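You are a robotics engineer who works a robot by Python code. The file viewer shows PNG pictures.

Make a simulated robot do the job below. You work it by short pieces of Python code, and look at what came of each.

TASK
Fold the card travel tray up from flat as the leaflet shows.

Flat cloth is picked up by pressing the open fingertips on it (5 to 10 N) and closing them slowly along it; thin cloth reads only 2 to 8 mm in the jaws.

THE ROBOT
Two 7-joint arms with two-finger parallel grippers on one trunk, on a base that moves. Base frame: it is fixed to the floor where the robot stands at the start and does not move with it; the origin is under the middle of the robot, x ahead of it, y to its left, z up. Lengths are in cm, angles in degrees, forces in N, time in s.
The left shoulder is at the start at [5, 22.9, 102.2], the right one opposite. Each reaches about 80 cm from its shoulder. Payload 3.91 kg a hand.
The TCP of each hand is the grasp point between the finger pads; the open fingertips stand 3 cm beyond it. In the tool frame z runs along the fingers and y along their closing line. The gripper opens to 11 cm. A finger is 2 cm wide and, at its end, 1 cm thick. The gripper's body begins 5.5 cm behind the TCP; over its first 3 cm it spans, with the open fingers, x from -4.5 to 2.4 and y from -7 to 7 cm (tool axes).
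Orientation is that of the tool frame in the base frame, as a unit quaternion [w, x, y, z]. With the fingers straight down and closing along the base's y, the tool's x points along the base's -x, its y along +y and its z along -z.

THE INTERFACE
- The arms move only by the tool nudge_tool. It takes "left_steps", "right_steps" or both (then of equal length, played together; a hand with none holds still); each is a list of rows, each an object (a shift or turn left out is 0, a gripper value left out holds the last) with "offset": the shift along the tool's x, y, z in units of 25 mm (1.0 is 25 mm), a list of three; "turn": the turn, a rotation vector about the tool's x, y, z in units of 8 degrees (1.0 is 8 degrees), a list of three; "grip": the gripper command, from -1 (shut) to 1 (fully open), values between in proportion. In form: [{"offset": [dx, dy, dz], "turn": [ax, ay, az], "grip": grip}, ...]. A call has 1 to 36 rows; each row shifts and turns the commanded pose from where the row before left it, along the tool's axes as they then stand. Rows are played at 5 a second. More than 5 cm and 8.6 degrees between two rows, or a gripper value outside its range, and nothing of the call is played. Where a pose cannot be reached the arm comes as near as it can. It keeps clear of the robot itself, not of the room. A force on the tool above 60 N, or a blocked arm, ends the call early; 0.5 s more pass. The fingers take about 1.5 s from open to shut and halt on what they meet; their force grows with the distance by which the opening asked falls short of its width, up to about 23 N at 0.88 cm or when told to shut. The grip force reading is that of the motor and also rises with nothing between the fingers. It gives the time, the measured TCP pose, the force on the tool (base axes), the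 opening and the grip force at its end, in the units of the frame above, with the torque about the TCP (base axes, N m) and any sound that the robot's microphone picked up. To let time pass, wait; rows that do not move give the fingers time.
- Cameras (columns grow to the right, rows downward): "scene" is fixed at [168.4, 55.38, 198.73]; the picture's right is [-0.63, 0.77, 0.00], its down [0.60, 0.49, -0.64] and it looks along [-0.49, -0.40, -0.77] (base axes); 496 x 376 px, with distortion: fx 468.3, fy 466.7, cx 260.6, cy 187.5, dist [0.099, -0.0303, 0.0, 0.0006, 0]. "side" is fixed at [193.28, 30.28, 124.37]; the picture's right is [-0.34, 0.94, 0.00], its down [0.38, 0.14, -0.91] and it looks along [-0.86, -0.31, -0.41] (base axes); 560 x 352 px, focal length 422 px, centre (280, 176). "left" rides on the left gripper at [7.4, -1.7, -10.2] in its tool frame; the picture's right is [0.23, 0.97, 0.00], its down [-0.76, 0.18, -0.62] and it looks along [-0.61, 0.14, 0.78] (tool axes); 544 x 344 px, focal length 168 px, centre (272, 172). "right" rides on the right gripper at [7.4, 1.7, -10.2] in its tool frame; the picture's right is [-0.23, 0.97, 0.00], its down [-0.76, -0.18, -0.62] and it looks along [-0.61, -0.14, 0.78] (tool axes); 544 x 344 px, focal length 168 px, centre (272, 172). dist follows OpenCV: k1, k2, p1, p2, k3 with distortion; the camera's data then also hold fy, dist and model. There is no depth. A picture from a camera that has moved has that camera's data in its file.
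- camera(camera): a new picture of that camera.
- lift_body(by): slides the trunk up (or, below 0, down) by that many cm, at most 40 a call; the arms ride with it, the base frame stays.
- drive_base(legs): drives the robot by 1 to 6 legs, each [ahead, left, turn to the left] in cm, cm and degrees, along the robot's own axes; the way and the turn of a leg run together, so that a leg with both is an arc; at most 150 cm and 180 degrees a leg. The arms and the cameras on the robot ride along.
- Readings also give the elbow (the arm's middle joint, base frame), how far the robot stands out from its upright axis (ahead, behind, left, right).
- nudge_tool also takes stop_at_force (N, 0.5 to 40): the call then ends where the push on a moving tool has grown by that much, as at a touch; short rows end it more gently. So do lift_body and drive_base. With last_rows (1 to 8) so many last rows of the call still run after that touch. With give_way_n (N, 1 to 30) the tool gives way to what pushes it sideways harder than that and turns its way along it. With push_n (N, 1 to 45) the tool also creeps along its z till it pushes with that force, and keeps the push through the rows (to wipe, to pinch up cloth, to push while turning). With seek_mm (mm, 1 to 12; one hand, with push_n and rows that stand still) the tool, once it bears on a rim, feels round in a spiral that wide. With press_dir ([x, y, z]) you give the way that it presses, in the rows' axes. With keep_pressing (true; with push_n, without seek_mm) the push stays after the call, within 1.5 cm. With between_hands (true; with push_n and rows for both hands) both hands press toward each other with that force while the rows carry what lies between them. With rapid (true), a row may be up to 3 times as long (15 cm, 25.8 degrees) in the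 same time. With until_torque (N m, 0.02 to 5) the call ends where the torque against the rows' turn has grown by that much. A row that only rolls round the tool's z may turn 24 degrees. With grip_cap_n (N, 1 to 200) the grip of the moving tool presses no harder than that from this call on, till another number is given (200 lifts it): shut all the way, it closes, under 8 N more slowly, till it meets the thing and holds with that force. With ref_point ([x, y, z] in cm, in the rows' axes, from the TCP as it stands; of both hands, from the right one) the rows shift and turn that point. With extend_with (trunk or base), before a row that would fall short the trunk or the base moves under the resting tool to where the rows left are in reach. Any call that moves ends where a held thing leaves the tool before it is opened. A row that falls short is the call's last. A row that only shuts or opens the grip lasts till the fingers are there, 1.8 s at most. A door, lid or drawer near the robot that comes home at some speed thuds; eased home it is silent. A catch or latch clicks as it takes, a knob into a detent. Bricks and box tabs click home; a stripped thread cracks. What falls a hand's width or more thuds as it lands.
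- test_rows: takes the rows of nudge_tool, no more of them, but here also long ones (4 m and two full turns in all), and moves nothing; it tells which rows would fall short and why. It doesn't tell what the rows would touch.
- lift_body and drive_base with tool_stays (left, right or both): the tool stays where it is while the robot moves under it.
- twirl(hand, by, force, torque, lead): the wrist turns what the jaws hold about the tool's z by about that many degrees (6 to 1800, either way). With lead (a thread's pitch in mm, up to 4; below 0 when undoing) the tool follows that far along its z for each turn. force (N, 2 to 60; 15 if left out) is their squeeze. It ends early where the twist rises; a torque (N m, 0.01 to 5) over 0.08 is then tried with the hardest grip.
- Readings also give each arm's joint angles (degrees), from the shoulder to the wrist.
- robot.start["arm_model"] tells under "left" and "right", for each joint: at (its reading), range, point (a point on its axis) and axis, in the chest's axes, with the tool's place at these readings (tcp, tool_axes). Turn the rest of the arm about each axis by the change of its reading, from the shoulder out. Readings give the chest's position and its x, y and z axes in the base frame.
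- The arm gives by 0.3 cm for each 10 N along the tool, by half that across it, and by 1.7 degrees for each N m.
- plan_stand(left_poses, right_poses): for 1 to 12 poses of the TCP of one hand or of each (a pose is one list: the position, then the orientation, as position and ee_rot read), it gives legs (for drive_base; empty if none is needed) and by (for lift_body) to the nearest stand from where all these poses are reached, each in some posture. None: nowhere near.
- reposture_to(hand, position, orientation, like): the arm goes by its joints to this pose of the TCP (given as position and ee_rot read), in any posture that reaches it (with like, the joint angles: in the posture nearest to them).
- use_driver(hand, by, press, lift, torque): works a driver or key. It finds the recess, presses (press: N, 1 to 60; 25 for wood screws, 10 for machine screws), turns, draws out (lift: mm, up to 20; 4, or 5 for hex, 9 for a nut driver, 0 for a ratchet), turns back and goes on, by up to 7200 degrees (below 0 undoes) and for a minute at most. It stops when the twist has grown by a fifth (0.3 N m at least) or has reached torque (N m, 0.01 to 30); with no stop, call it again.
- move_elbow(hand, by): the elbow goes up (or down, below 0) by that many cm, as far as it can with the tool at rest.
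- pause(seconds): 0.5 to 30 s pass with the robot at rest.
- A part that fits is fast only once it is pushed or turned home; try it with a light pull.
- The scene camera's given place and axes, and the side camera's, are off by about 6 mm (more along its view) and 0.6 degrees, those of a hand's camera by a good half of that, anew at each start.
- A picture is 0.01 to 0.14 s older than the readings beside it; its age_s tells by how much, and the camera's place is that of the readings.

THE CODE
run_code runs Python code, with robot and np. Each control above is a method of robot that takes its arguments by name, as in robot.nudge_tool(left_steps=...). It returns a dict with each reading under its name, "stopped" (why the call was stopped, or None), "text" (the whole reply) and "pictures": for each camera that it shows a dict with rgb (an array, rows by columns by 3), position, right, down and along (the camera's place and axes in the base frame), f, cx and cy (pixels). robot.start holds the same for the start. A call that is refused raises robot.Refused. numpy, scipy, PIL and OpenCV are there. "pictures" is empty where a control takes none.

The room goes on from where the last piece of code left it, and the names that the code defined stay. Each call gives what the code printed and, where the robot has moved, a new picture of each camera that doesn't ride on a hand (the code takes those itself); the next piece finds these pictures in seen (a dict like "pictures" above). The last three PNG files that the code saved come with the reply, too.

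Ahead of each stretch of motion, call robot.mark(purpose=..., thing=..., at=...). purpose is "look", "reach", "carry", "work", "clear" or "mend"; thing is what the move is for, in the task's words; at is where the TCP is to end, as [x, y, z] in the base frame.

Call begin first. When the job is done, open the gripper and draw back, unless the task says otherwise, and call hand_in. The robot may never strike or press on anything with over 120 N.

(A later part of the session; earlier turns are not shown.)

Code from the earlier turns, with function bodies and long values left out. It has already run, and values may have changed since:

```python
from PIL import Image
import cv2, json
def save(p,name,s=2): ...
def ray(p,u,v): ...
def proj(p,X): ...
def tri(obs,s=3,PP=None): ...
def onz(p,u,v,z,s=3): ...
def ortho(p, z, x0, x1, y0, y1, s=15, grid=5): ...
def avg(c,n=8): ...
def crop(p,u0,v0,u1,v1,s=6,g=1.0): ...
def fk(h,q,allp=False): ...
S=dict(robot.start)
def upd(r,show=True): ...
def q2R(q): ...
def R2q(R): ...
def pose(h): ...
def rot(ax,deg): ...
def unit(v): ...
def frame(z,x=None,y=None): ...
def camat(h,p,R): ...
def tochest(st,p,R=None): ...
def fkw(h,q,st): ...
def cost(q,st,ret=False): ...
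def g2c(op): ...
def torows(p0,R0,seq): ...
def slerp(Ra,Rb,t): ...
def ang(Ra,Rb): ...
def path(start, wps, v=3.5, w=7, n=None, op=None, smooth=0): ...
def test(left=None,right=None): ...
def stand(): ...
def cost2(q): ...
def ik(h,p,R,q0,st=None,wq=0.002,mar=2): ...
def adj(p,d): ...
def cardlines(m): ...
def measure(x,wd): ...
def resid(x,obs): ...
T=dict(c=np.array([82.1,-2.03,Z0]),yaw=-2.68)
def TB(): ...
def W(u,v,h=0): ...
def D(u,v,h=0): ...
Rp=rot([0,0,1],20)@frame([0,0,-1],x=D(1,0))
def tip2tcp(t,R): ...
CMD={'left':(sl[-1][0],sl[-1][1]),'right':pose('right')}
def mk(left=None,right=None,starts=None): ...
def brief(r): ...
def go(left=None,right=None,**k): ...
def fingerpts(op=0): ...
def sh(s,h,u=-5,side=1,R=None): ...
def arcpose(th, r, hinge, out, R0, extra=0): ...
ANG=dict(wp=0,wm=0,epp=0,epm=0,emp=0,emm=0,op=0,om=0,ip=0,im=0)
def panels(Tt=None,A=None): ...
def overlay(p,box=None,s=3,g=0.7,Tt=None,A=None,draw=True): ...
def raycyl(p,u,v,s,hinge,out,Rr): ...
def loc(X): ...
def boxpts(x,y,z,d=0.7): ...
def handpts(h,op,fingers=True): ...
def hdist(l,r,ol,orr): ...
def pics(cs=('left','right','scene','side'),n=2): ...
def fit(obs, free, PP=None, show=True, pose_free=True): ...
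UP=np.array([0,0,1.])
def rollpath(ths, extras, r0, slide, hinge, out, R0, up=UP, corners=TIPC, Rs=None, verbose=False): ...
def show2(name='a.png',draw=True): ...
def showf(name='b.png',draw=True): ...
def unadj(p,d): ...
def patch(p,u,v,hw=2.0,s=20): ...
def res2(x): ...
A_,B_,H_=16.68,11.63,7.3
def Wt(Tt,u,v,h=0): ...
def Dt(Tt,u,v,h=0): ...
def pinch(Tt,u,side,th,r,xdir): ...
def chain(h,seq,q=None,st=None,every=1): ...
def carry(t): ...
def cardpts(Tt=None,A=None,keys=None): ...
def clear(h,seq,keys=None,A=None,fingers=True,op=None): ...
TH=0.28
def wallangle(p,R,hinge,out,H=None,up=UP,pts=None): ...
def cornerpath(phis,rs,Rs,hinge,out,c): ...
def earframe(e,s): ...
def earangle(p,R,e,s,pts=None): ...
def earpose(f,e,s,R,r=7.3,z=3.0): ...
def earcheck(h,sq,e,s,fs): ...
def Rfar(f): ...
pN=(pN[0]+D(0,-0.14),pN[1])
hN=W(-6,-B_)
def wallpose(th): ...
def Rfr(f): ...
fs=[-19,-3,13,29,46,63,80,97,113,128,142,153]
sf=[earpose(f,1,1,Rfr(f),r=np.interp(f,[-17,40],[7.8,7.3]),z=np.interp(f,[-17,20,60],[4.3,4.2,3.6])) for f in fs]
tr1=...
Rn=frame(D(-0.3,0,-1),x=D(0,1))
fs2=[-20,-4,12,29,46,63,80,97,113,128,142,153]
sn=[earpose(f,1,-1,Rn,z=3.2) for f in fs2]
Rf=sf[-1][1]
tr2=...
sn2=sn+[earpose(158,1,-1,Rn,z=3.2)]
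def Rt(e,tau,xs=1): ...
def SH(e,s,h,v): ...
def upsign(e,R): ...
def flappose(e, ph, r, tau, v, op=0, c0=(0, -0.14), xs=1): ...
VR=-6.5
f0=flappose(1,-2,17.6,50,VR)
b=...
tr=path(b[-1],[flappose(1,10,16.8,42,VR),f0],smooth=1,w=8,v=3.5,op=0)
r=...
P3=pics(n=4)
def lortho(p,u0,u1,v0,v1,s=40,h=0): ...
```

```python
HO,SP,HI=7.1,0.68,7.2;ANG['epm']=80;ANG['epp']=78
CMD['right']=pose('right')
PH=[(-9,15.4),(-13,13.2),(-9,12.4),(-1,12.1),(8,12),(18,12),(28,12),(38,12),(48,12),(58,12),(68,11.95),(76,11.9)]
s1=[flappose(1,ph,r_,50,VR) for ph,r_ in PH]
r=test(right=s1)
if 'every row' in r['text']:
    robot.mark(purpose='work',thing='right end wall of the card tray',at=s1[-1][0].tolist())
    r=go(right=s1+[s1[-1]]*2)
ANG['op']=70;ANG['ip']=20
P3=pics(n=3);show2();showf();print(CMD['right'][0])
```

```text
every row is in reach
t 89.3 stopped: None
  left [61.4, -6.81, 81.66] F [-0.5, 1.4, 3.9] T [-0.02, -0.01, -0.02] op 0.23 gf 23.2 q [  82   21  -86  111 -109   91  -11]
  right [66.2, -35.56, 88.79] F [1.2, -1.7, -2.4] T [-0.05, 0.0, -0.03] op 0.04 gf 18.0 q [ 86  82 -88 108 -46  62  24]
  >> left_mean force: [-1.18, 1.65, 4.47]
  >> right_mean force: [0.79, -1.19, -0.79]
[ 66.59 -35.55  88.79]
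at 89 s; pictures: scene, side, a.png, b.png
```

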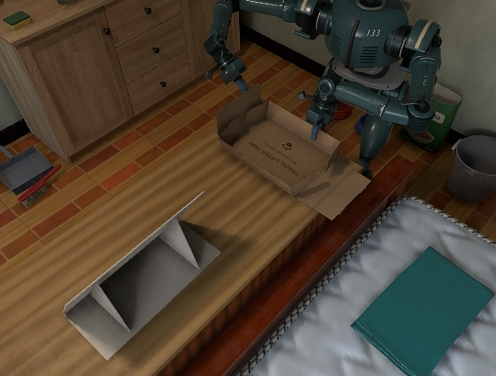

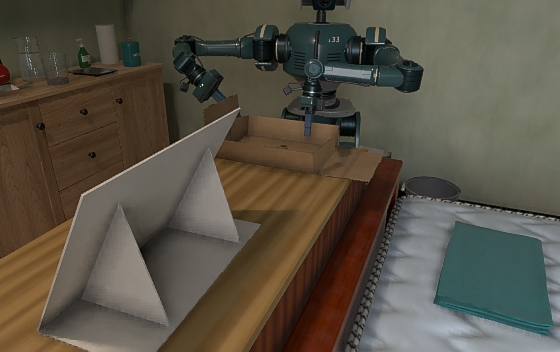

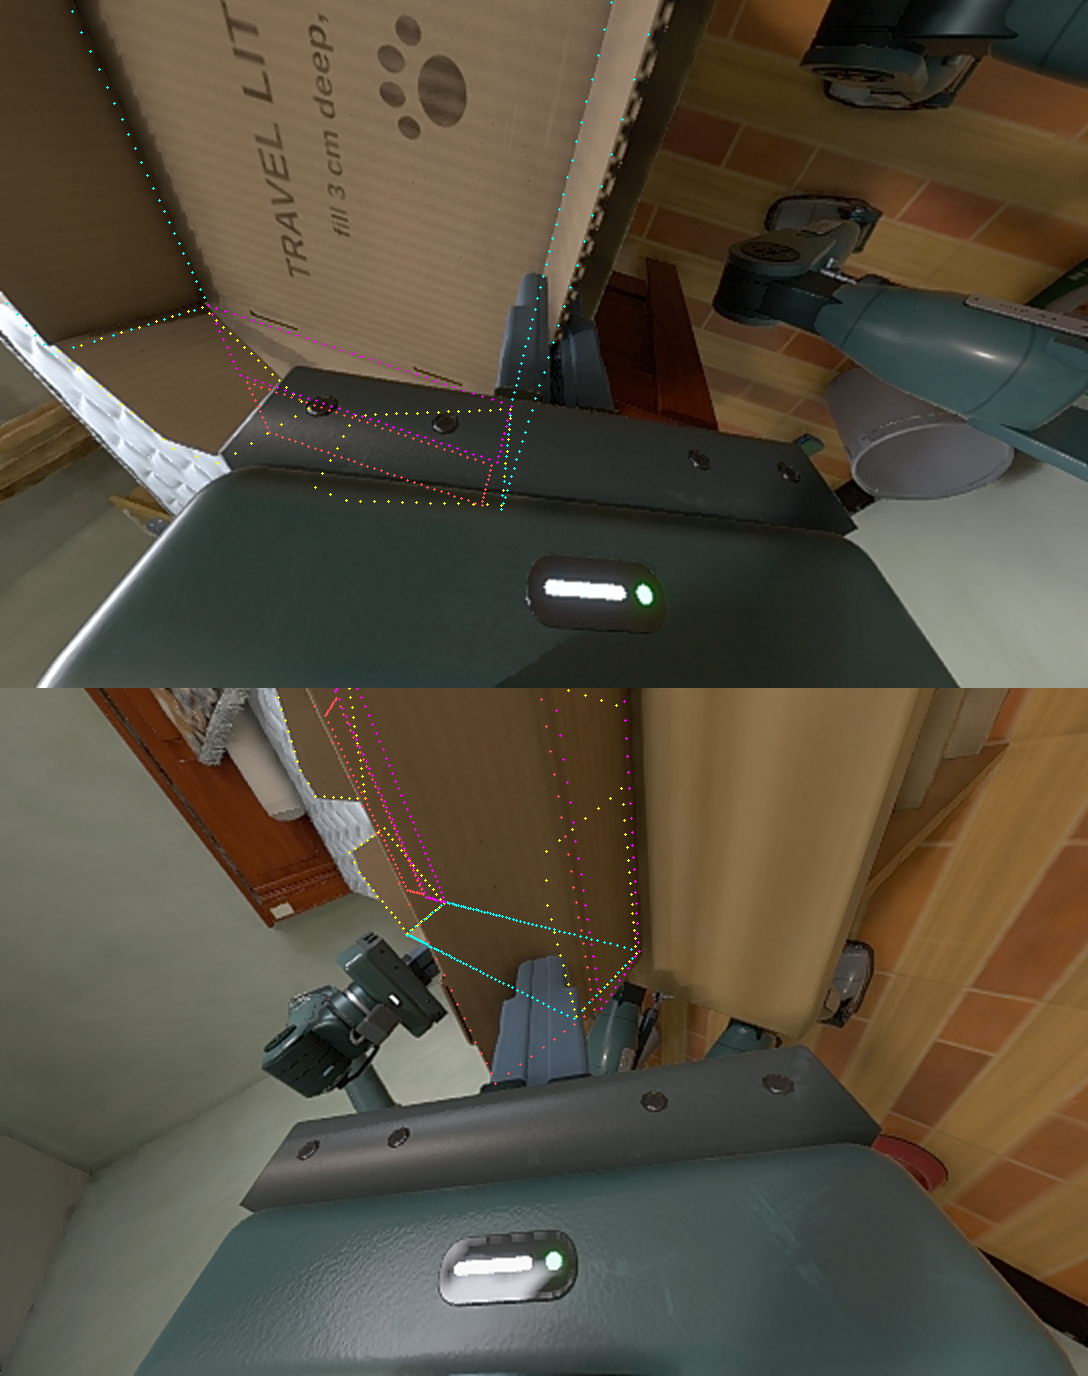

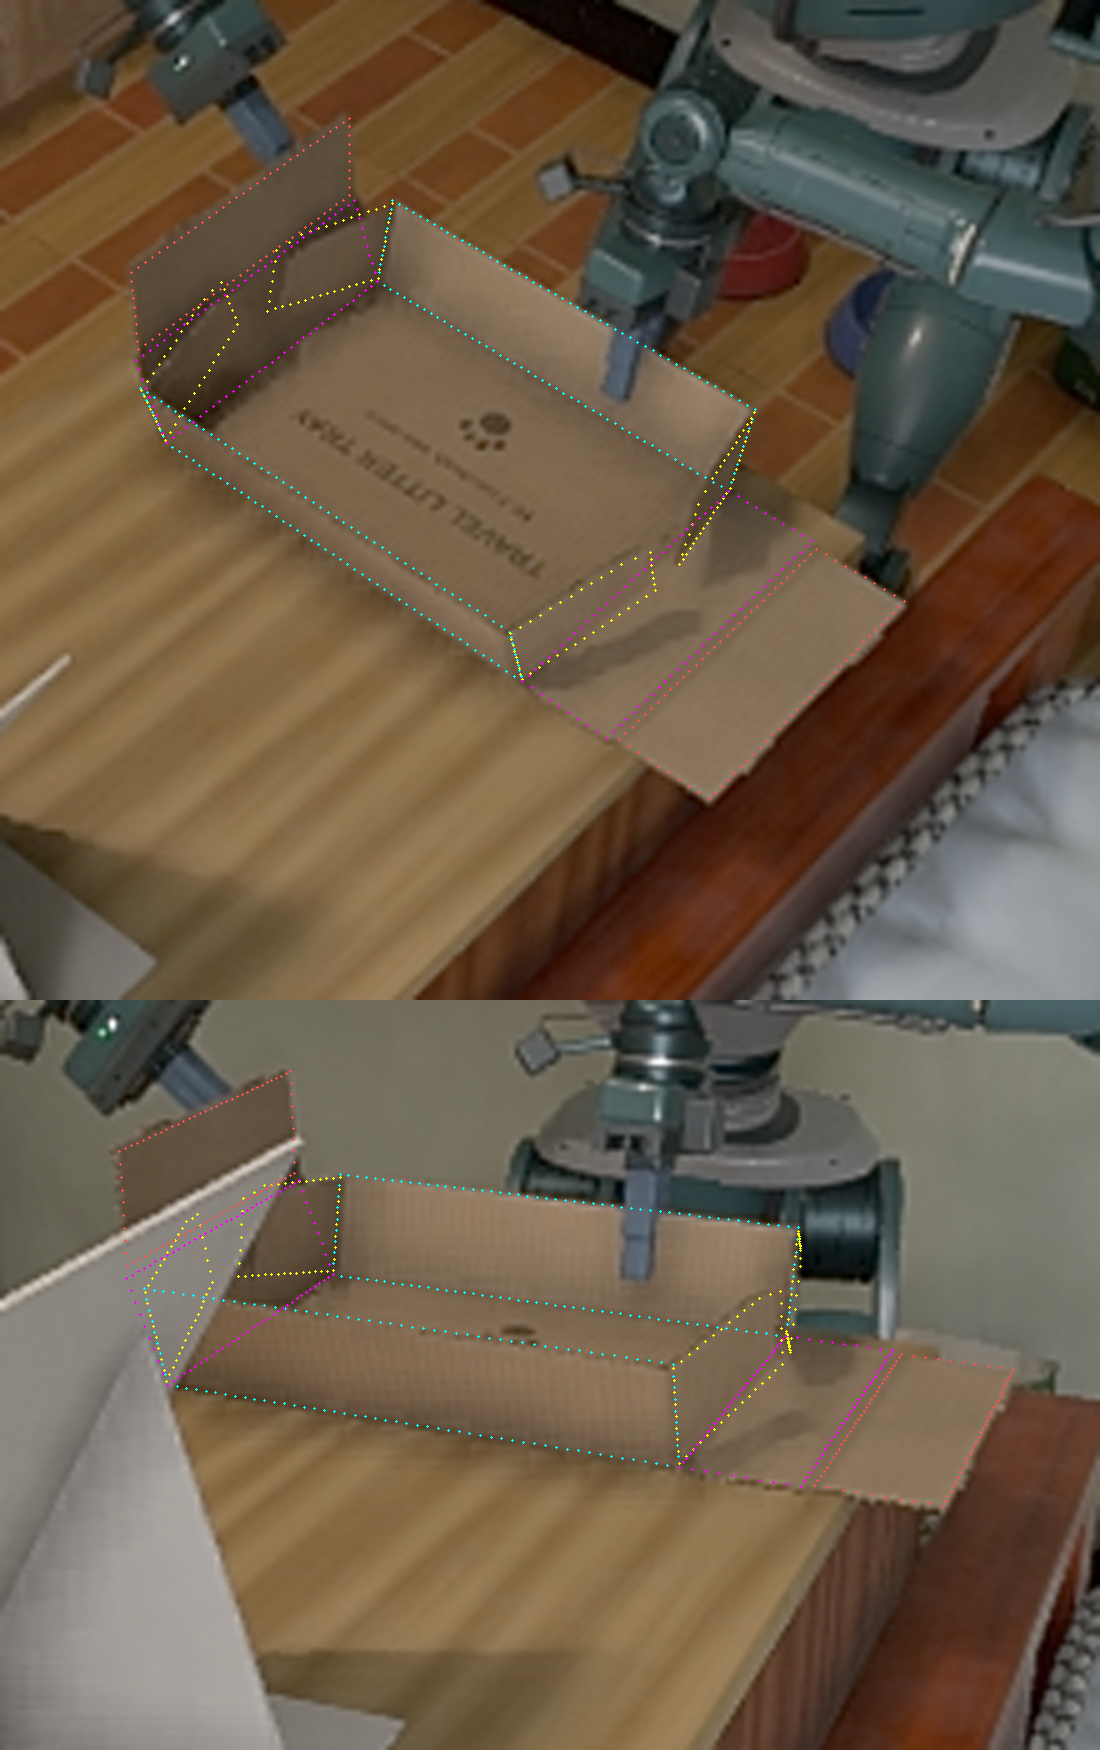

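```python
def dv(a): return np.array([np.cos(np.radians(a)),np.sin(np.radians(a))])
def rollpose(e,o,g,tau,op,rho,v,xs=1,sout=None):
    # rho: place of the inner finger's pad-side tip edge along the inner wall; sout: set opening so the outer tip is at this s
    a=o+g;P2_=np.array([0,-TH/2])+HO*dv(o)+SP*dv(o+g/2);n=dv(a-90);yu=dv(180-tau)
    pin=P2_+rho*dv(a)+TH/2*n;pin=pin+n*max(0,-(yu@n))
    if sout is not None: op=(sout-pin[0])/np.cos(np.radians(tau))
    mid=pin-yu*op/2;R=Rt(e,tau,xs)
    return (SH(e,mid[0],mid[1],v)-3*R[:,2],R,float(op))
def tips(e,q):
    R=q[1];sg=upsign(e,R);o=[]
    for y in(sg*q[2]/2,-sg*q[2]/2):
        l=loc(q[0]+R@np.array([0,y,3]));o+= [e*l[0]-A_,l[2]]
    return np.round(o,2)
L=[(75,21,49,0.0,4.0),(80,22,48,1.4,4.3),(85,23,46,2.4,4.55),(89,26,44,3.4,4.7),(90,33,41,4.4,4.7),(90,41,38,5.3,4.65),(90,50,35,5.8,4.6),(90,58,33,5.8,4.6)]
s2=[rollpose(1,*l,VR) for l in L]
print(tips(1,(*CMD['right'],0)));[print(tips(1,q)) for q in s2]
sl=[wallpose(t) for t in(80,84,87.5,90,90)]
print(hdist(sl[-1],s2[-1],0,6))
r=test(right=s2,left=sl)
if 'every row' in r['text']:
    robot.mark(purpose='work',thing='right end wall of the card tray',at=s2[-1][0].tolist())
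    r=go(right=s2+[s2[-1]]*2,left=sl)
ANG.update(op=90,ip=58,wm=90,epm=90,epp=100)
def showz(box=(195,65,305,165),name='c.png'): Image.fromarray(np.hstack([overlay(P3['scene'],box,8,g=.6),overlay(P3['scene'],box,8,g=.6,draw=False)])).save(name)
P3=pics(n=4);show2();showf();showz();print(CMD['right'][0],tips(1,(*pose('right'),S['right_opening'])))
```

```text
[ 3.52 10.64  3.52 10.64]
[ 2.18 11.45  2.18 11.45]
[ 0.95 11.87  1.89 10.83]
[-0.31 12.11  1.35 10.39]
[-1.55 12.09  0.89  9.73]
[-2.4  11.78  0.92  8.89]
[-3.04 11.32  1.14  8.06]
[-3.67 10.71  1.09  7.38]
[-4.16 10.11  0.71  6.95]
8.72
every row is in reach
t 91.4 stopped: None
  left [62.68, -6.61, 81.69] F [0.8, 3.1, 1.7] T [0.05, -0.16, 0.13] op 0.23 gf 23.2 q [ 82  18 -84  99 -97  95 -20]
  right [66.8, -29.6, 87.45] F [0.8, -1.8, 3.6] T [0.14, 0.01, -0.08] op 5.83 gf 0.3 q [ 95  69 -93 113 -67  64  49]
  >> left_mean force: [0.72, 3.98, 1.85]
  >> right_mean force: [0.77, -1.6, 3.79]
[ 66.84 -29.65  87.27] [-4.22 10.34  0.63  7.12]
at 91 s; pictures: scene, side, a.png, b.png, c.png
```

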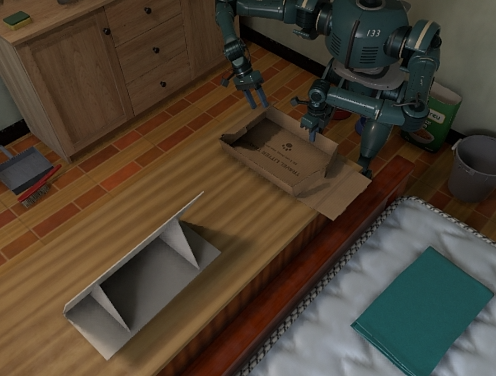

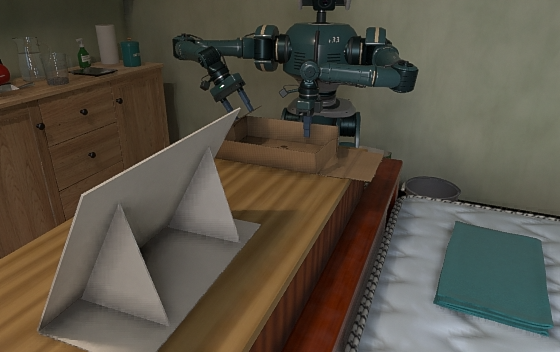

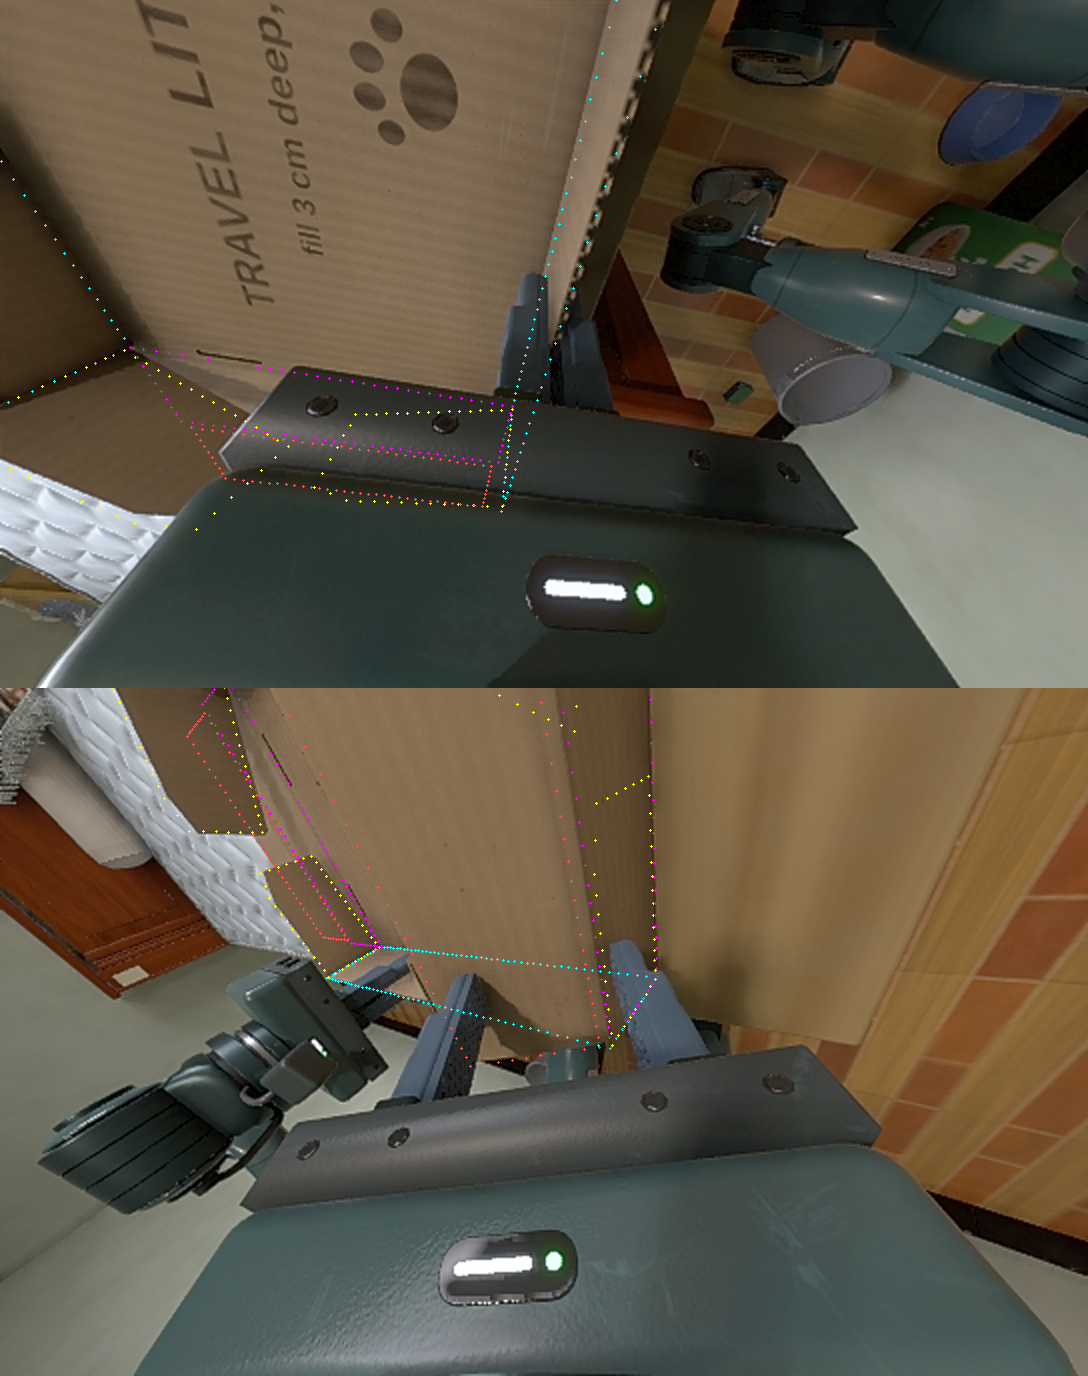

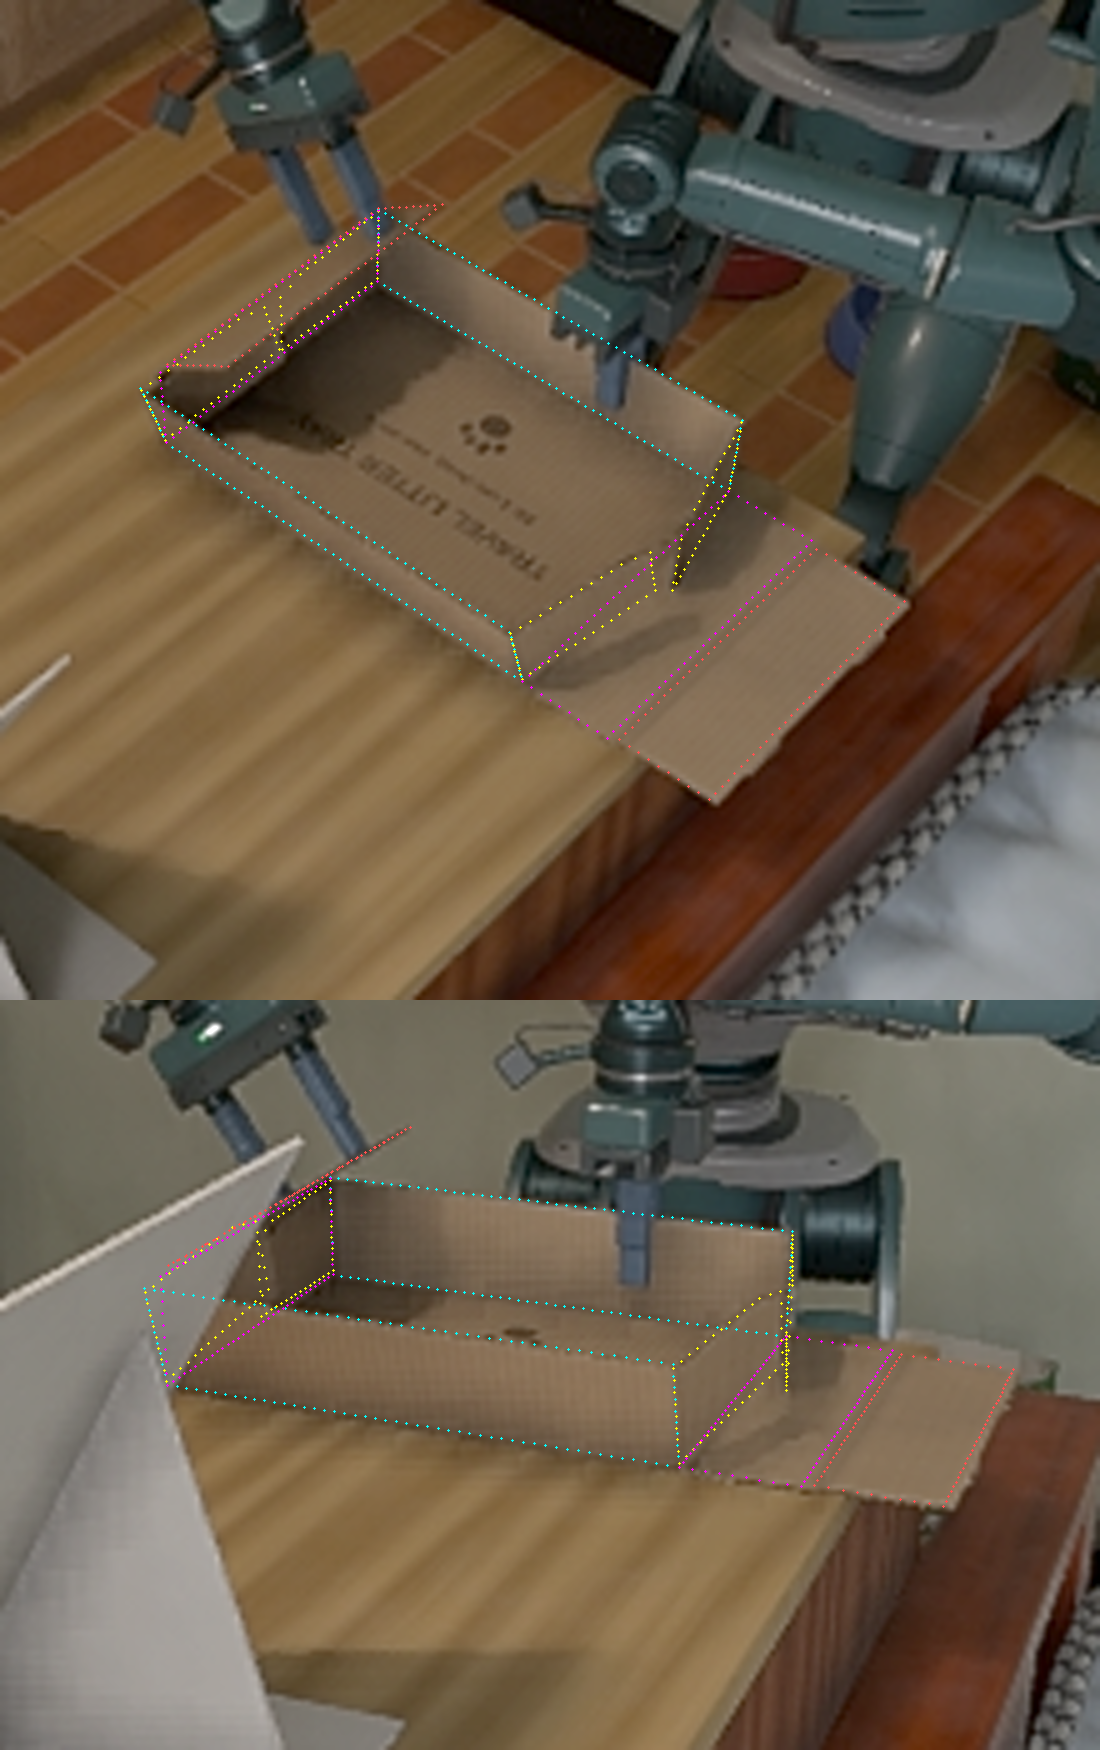

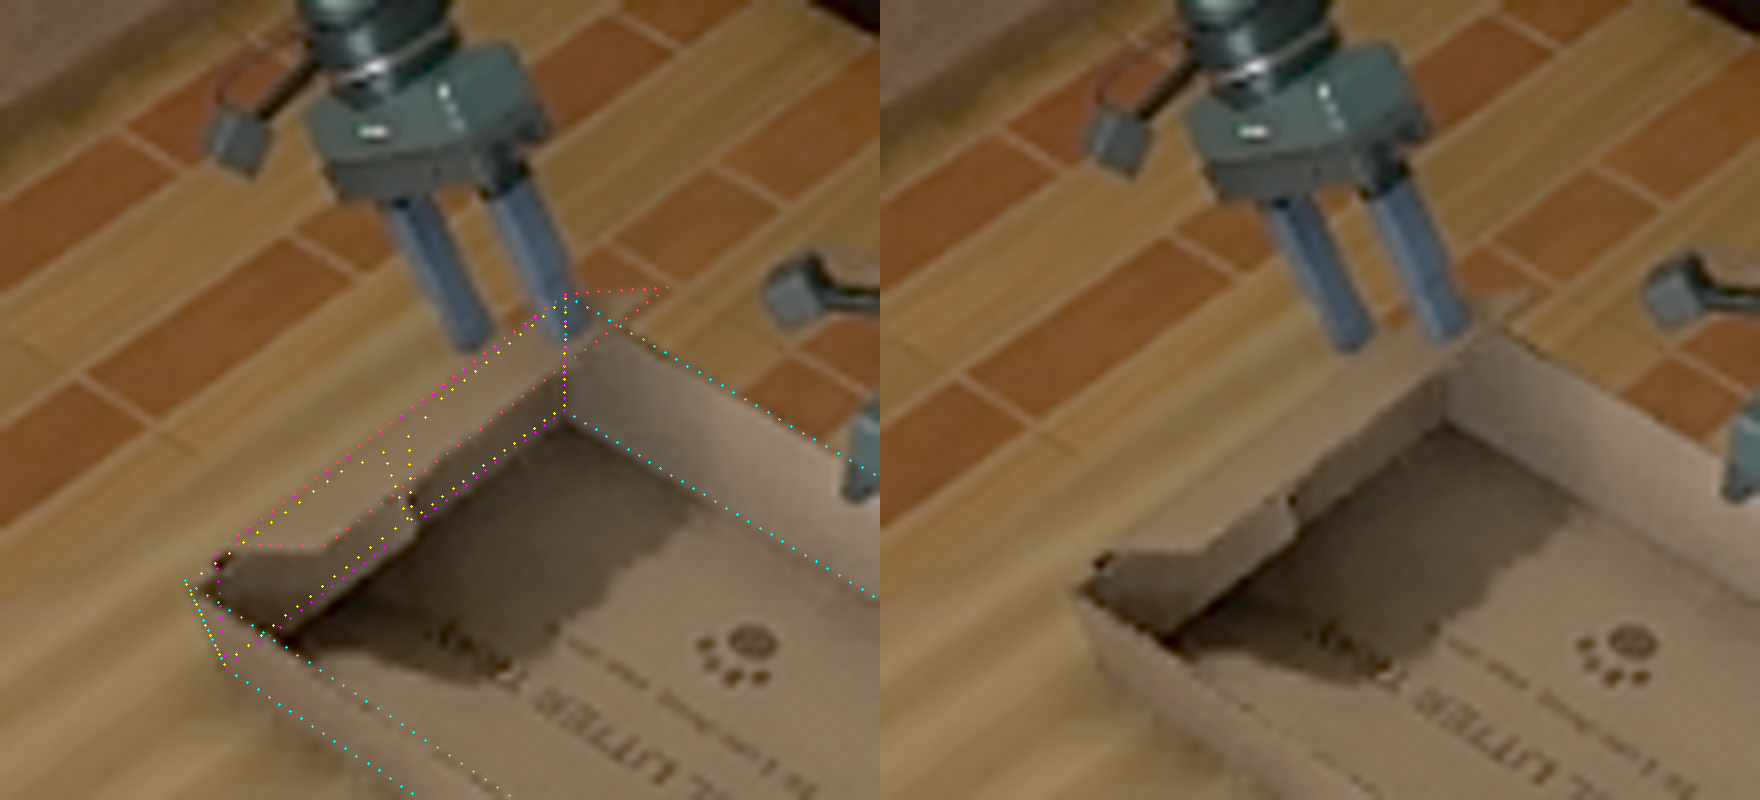

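```python
def wallnow(): z=TB().T@pose('left')[1][:,2];return np.degrees(np.arctan2(-z[2],z[1]))
print('near wall',wallnow())
L=[(90,68,31,4.6,.45),(90,78,29,4.6,.3),(90,88,27,4.6,.2),(90,98,25,4.6,.12),(90,108,23,4.65,.1),(90,117,21,4.7,.1)]
s3=[rollpose(1,o,g,tau,None,rho,VR,sout=so) for o,g,tau,rho,so in L]
[print(tips(1,q),round(q[2],2)) for q in s3]
sl=[wallpose(t) for t in(90,89,88.5)]
print(hdist(sl[-1],s3[-1],0,5))
robot.mark(purpose='work',thing='inner wall at the right end of the card tray',at=s3[-1][0].tolist())
r=go(right=s3+[s3[-1]]*2,left=sl)
ANG.update(op=90,ip=117,wm=88.5,epm=90,epp=95,wp=88)
P3=pics(n=4);show2();showf();showz();print(CMD['right'][0],tips(1,(*pose('right'),S['right_opening'])),wallnow())
```

```text
near wall 89.59665062747408
[-4.59  9.38  0.45  6.35] 5.88
[-4.9   8.58  0.3   5.7 ] 5.94
[-5.06  7.75  0.2   5.07] 5.91
[-5.09  6.9   0.12  4.48] 5.75
[-5.02  6.06  0.1   3.88] 5.56
[-4.83  5.31  0.1   3.41] 5.28
7.03
t 94.1 stopped: stopped in row 8 (right hand): the held thing left the tool; the commanded pose is now the measured one
  left [62.63, -6.69, 81.79] F [0.4, 0.0, 0.0] T [-0.03, -0.03, 0.05] op 0.23 gf 23.1 q [ 83  18 -84 100 -98  94 -19]
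  right [66.79, -28.39, 83.7] F [0.2, -1.5, 0.9] T [0.05, -0.01, 0.02] op 5.37 gf 2.3 q [ 95  62 -97 113 -79  68  59]
  >> left_mean force: [-0.01, 4.8, 3.42]
  >> right_mean force: [-0.99, -6.91, 7.77]
[ 66.79 -28.39  83.7 ] [-4.92  5.63  0.11  3.72] 88.45920694532886
at 94 s; pictures: scene, side, a.png, b.png, c.png
```

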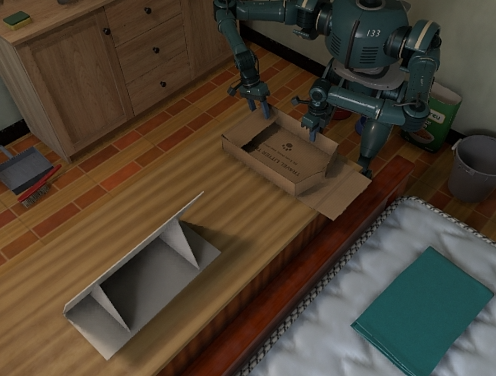

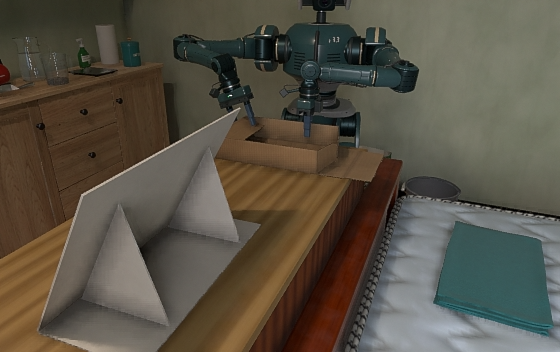

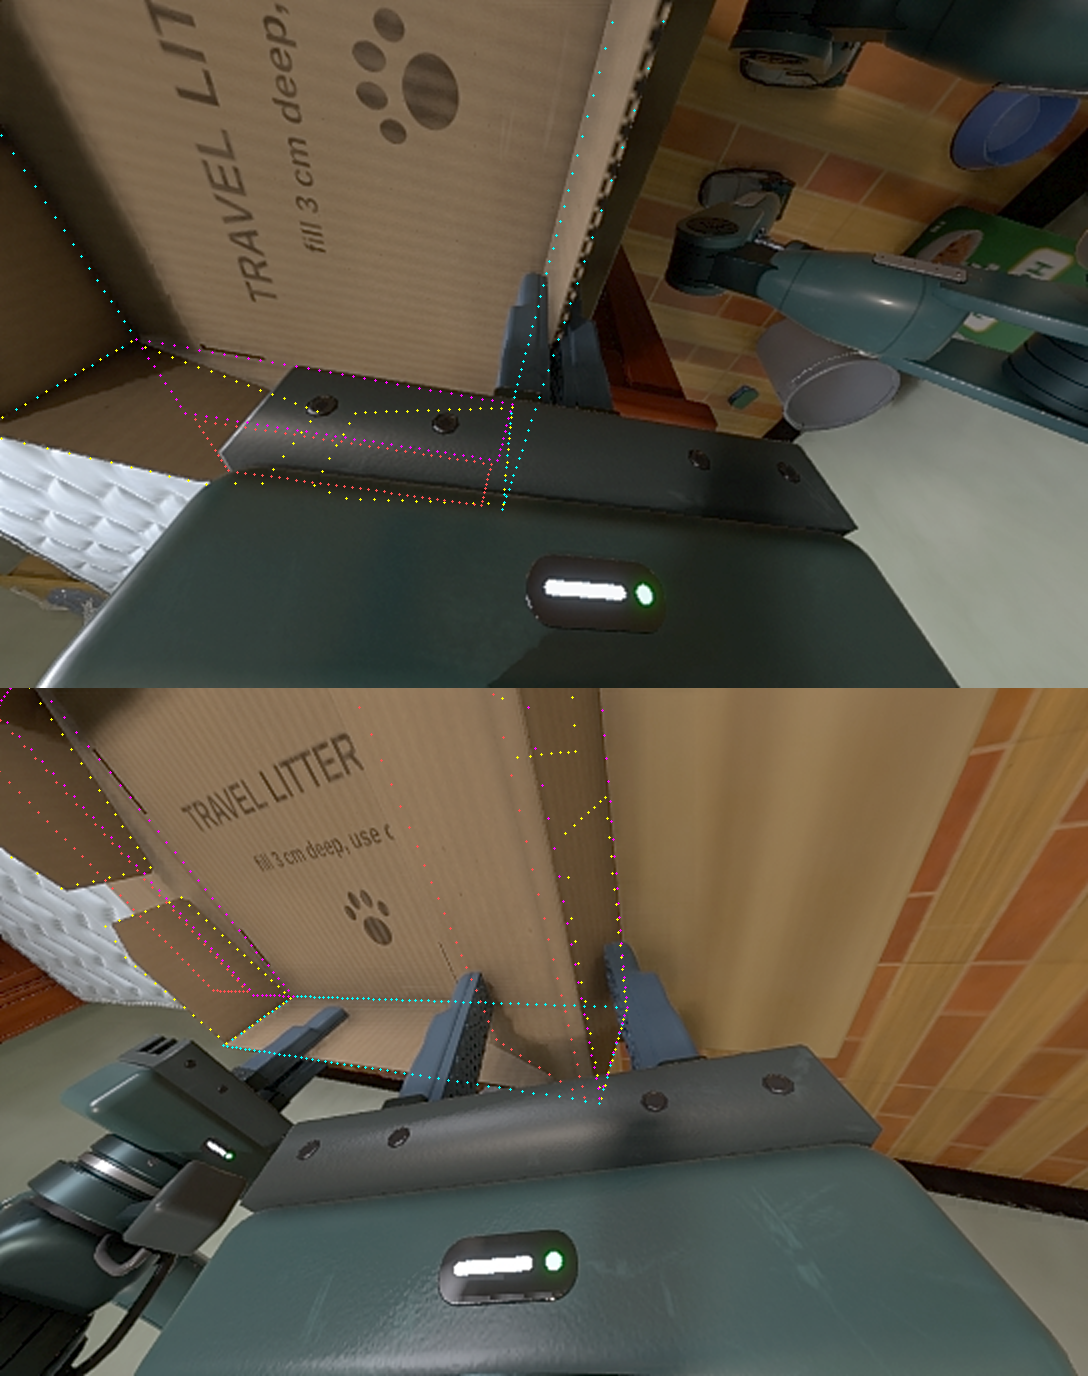

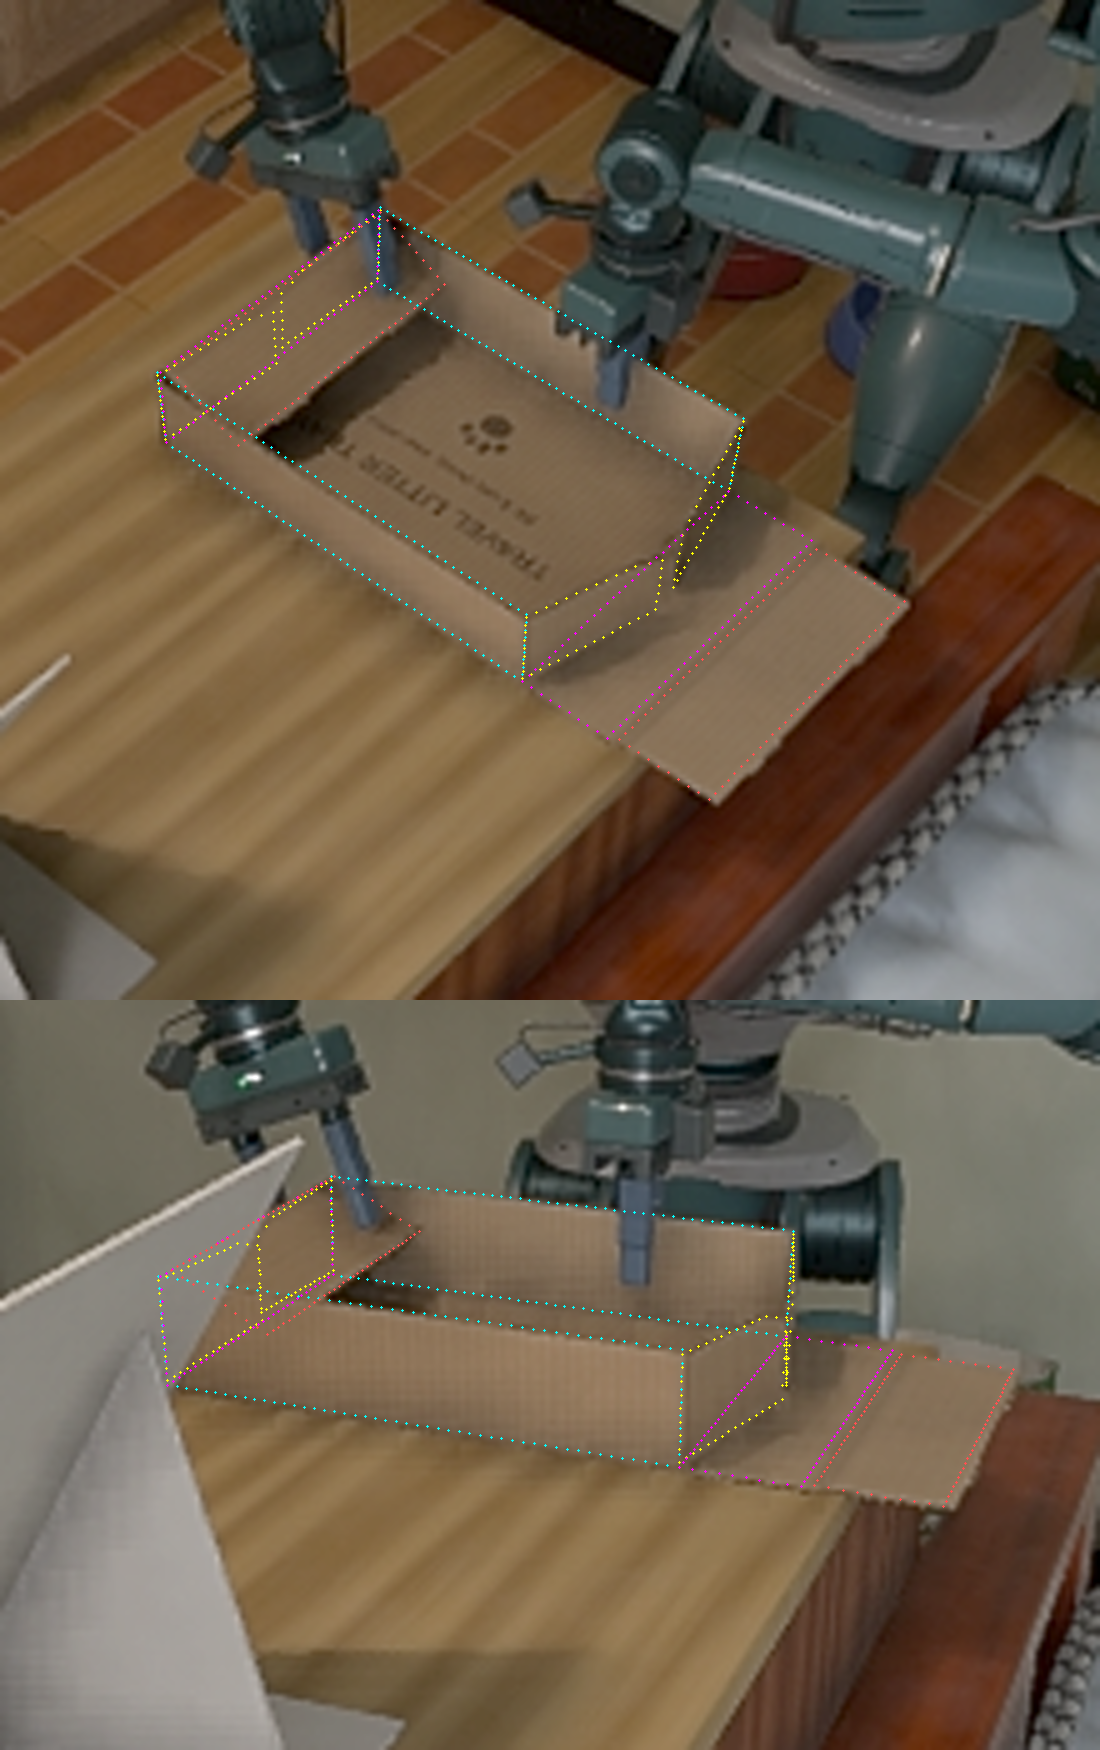

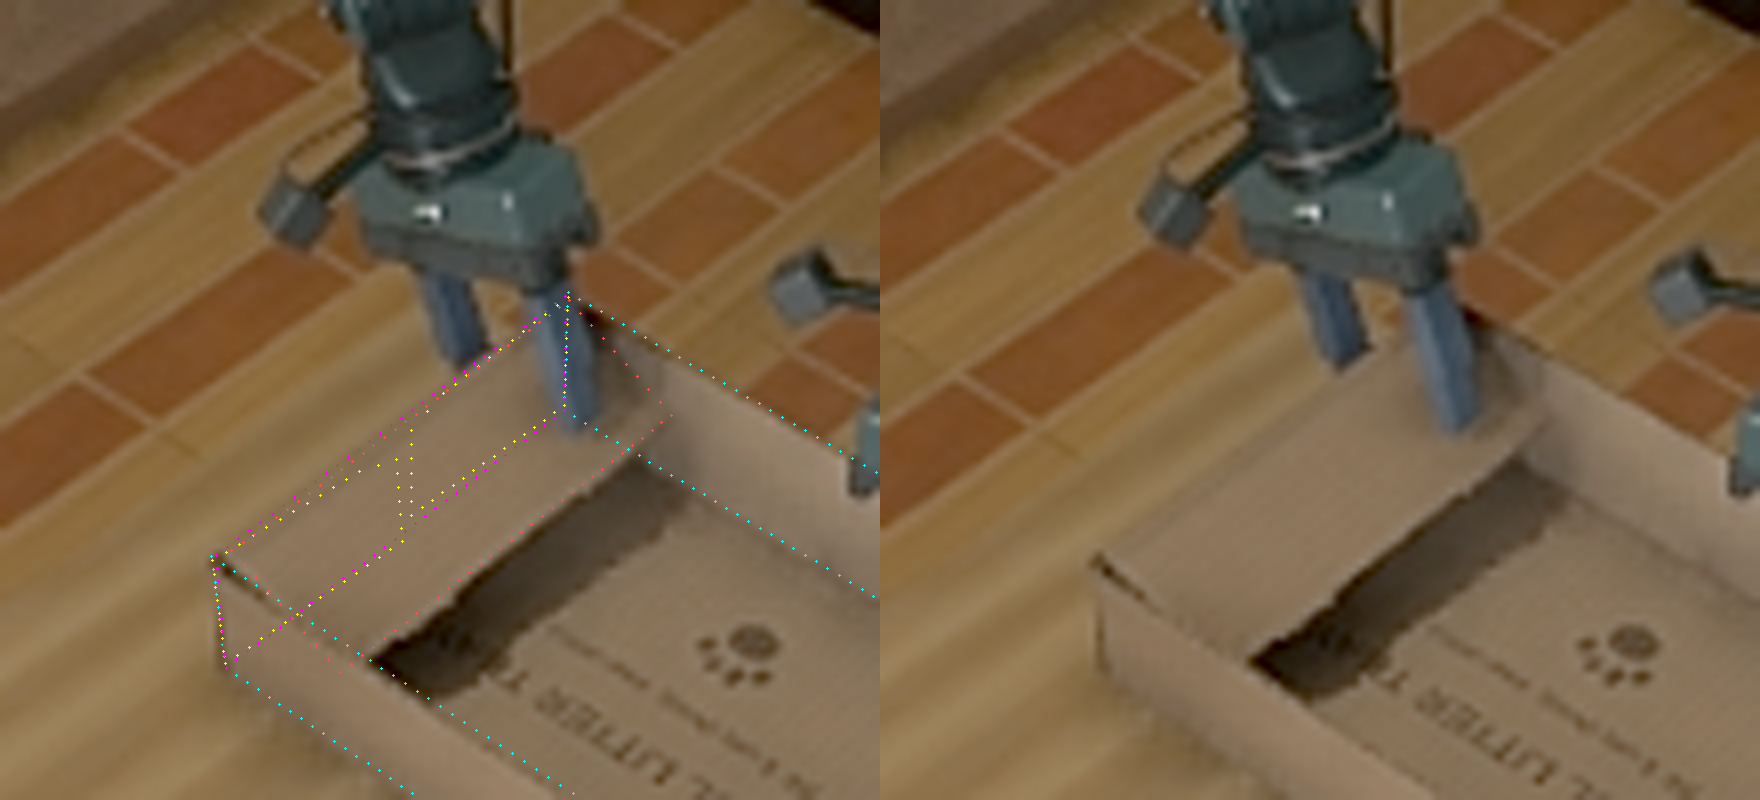

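```python
L=[(90,124,19,4.8,.12),(90,133,16,4.85,.12),(90,142,13,4.9,.12),(90,150,10,4.9,.12),(90,157,7,4.9,.12)]
s4=[rollpose(1,o,g,tau,None,rho,VR,sout=so) for o,g,tau,rho,so in L]
[print(tips(1,q),round(q[2],2)) for q in s4]
robot.mark(purpose='work',thing='inner wall at the right end of the card tray',at=s4[-1][0].tolist())
r=go(right=s4+[s4[-1]]*2)
ANG.update(op=90,ip=157,epp=90)
P3=pics(n=4);show2();showz();print(CMD['right'][0],tips(1,(*pose('right'),S['right_opening'])),wallnow())
```

```text
[-4.66  4.71  0.12  3.07] 5.05
[-4.27  4.03  0.12  2.77] 4.56
[-3.77  3.41  0.12  2.51] 3.99
[-3.23  2.96  0.12  2.37] 3.4
[-2.71  2.64  0.12  2.29] 2.85
t 95.7 stopped: None
  left [62.63, -6.69, 81.79] F [0.1, 0.5, 0.4] T [-0.01, -0.05, 0.07] op 0.23 gf 23.0 q [ 83  18 -84 100 -98  94 -19]
  right [67.05, -28.69, 81.88] F [0.5, 0.3, 5.7] T [0.04, 0.0, 0.05] op 2.99 gf 2.1 q [  97   54 -101  111  -85   77   66]
  >> left_mean force: [0.18, 1.08, -0.3]
  >> right_mean force: [-0.06, -0.24, 5.85]
[ 66.87 -28.81  81.66] [-2.92  2.88  0.05  2.49] 88.45920694532886
at 96 s; pictures: scene, side, a.png, c.png
```

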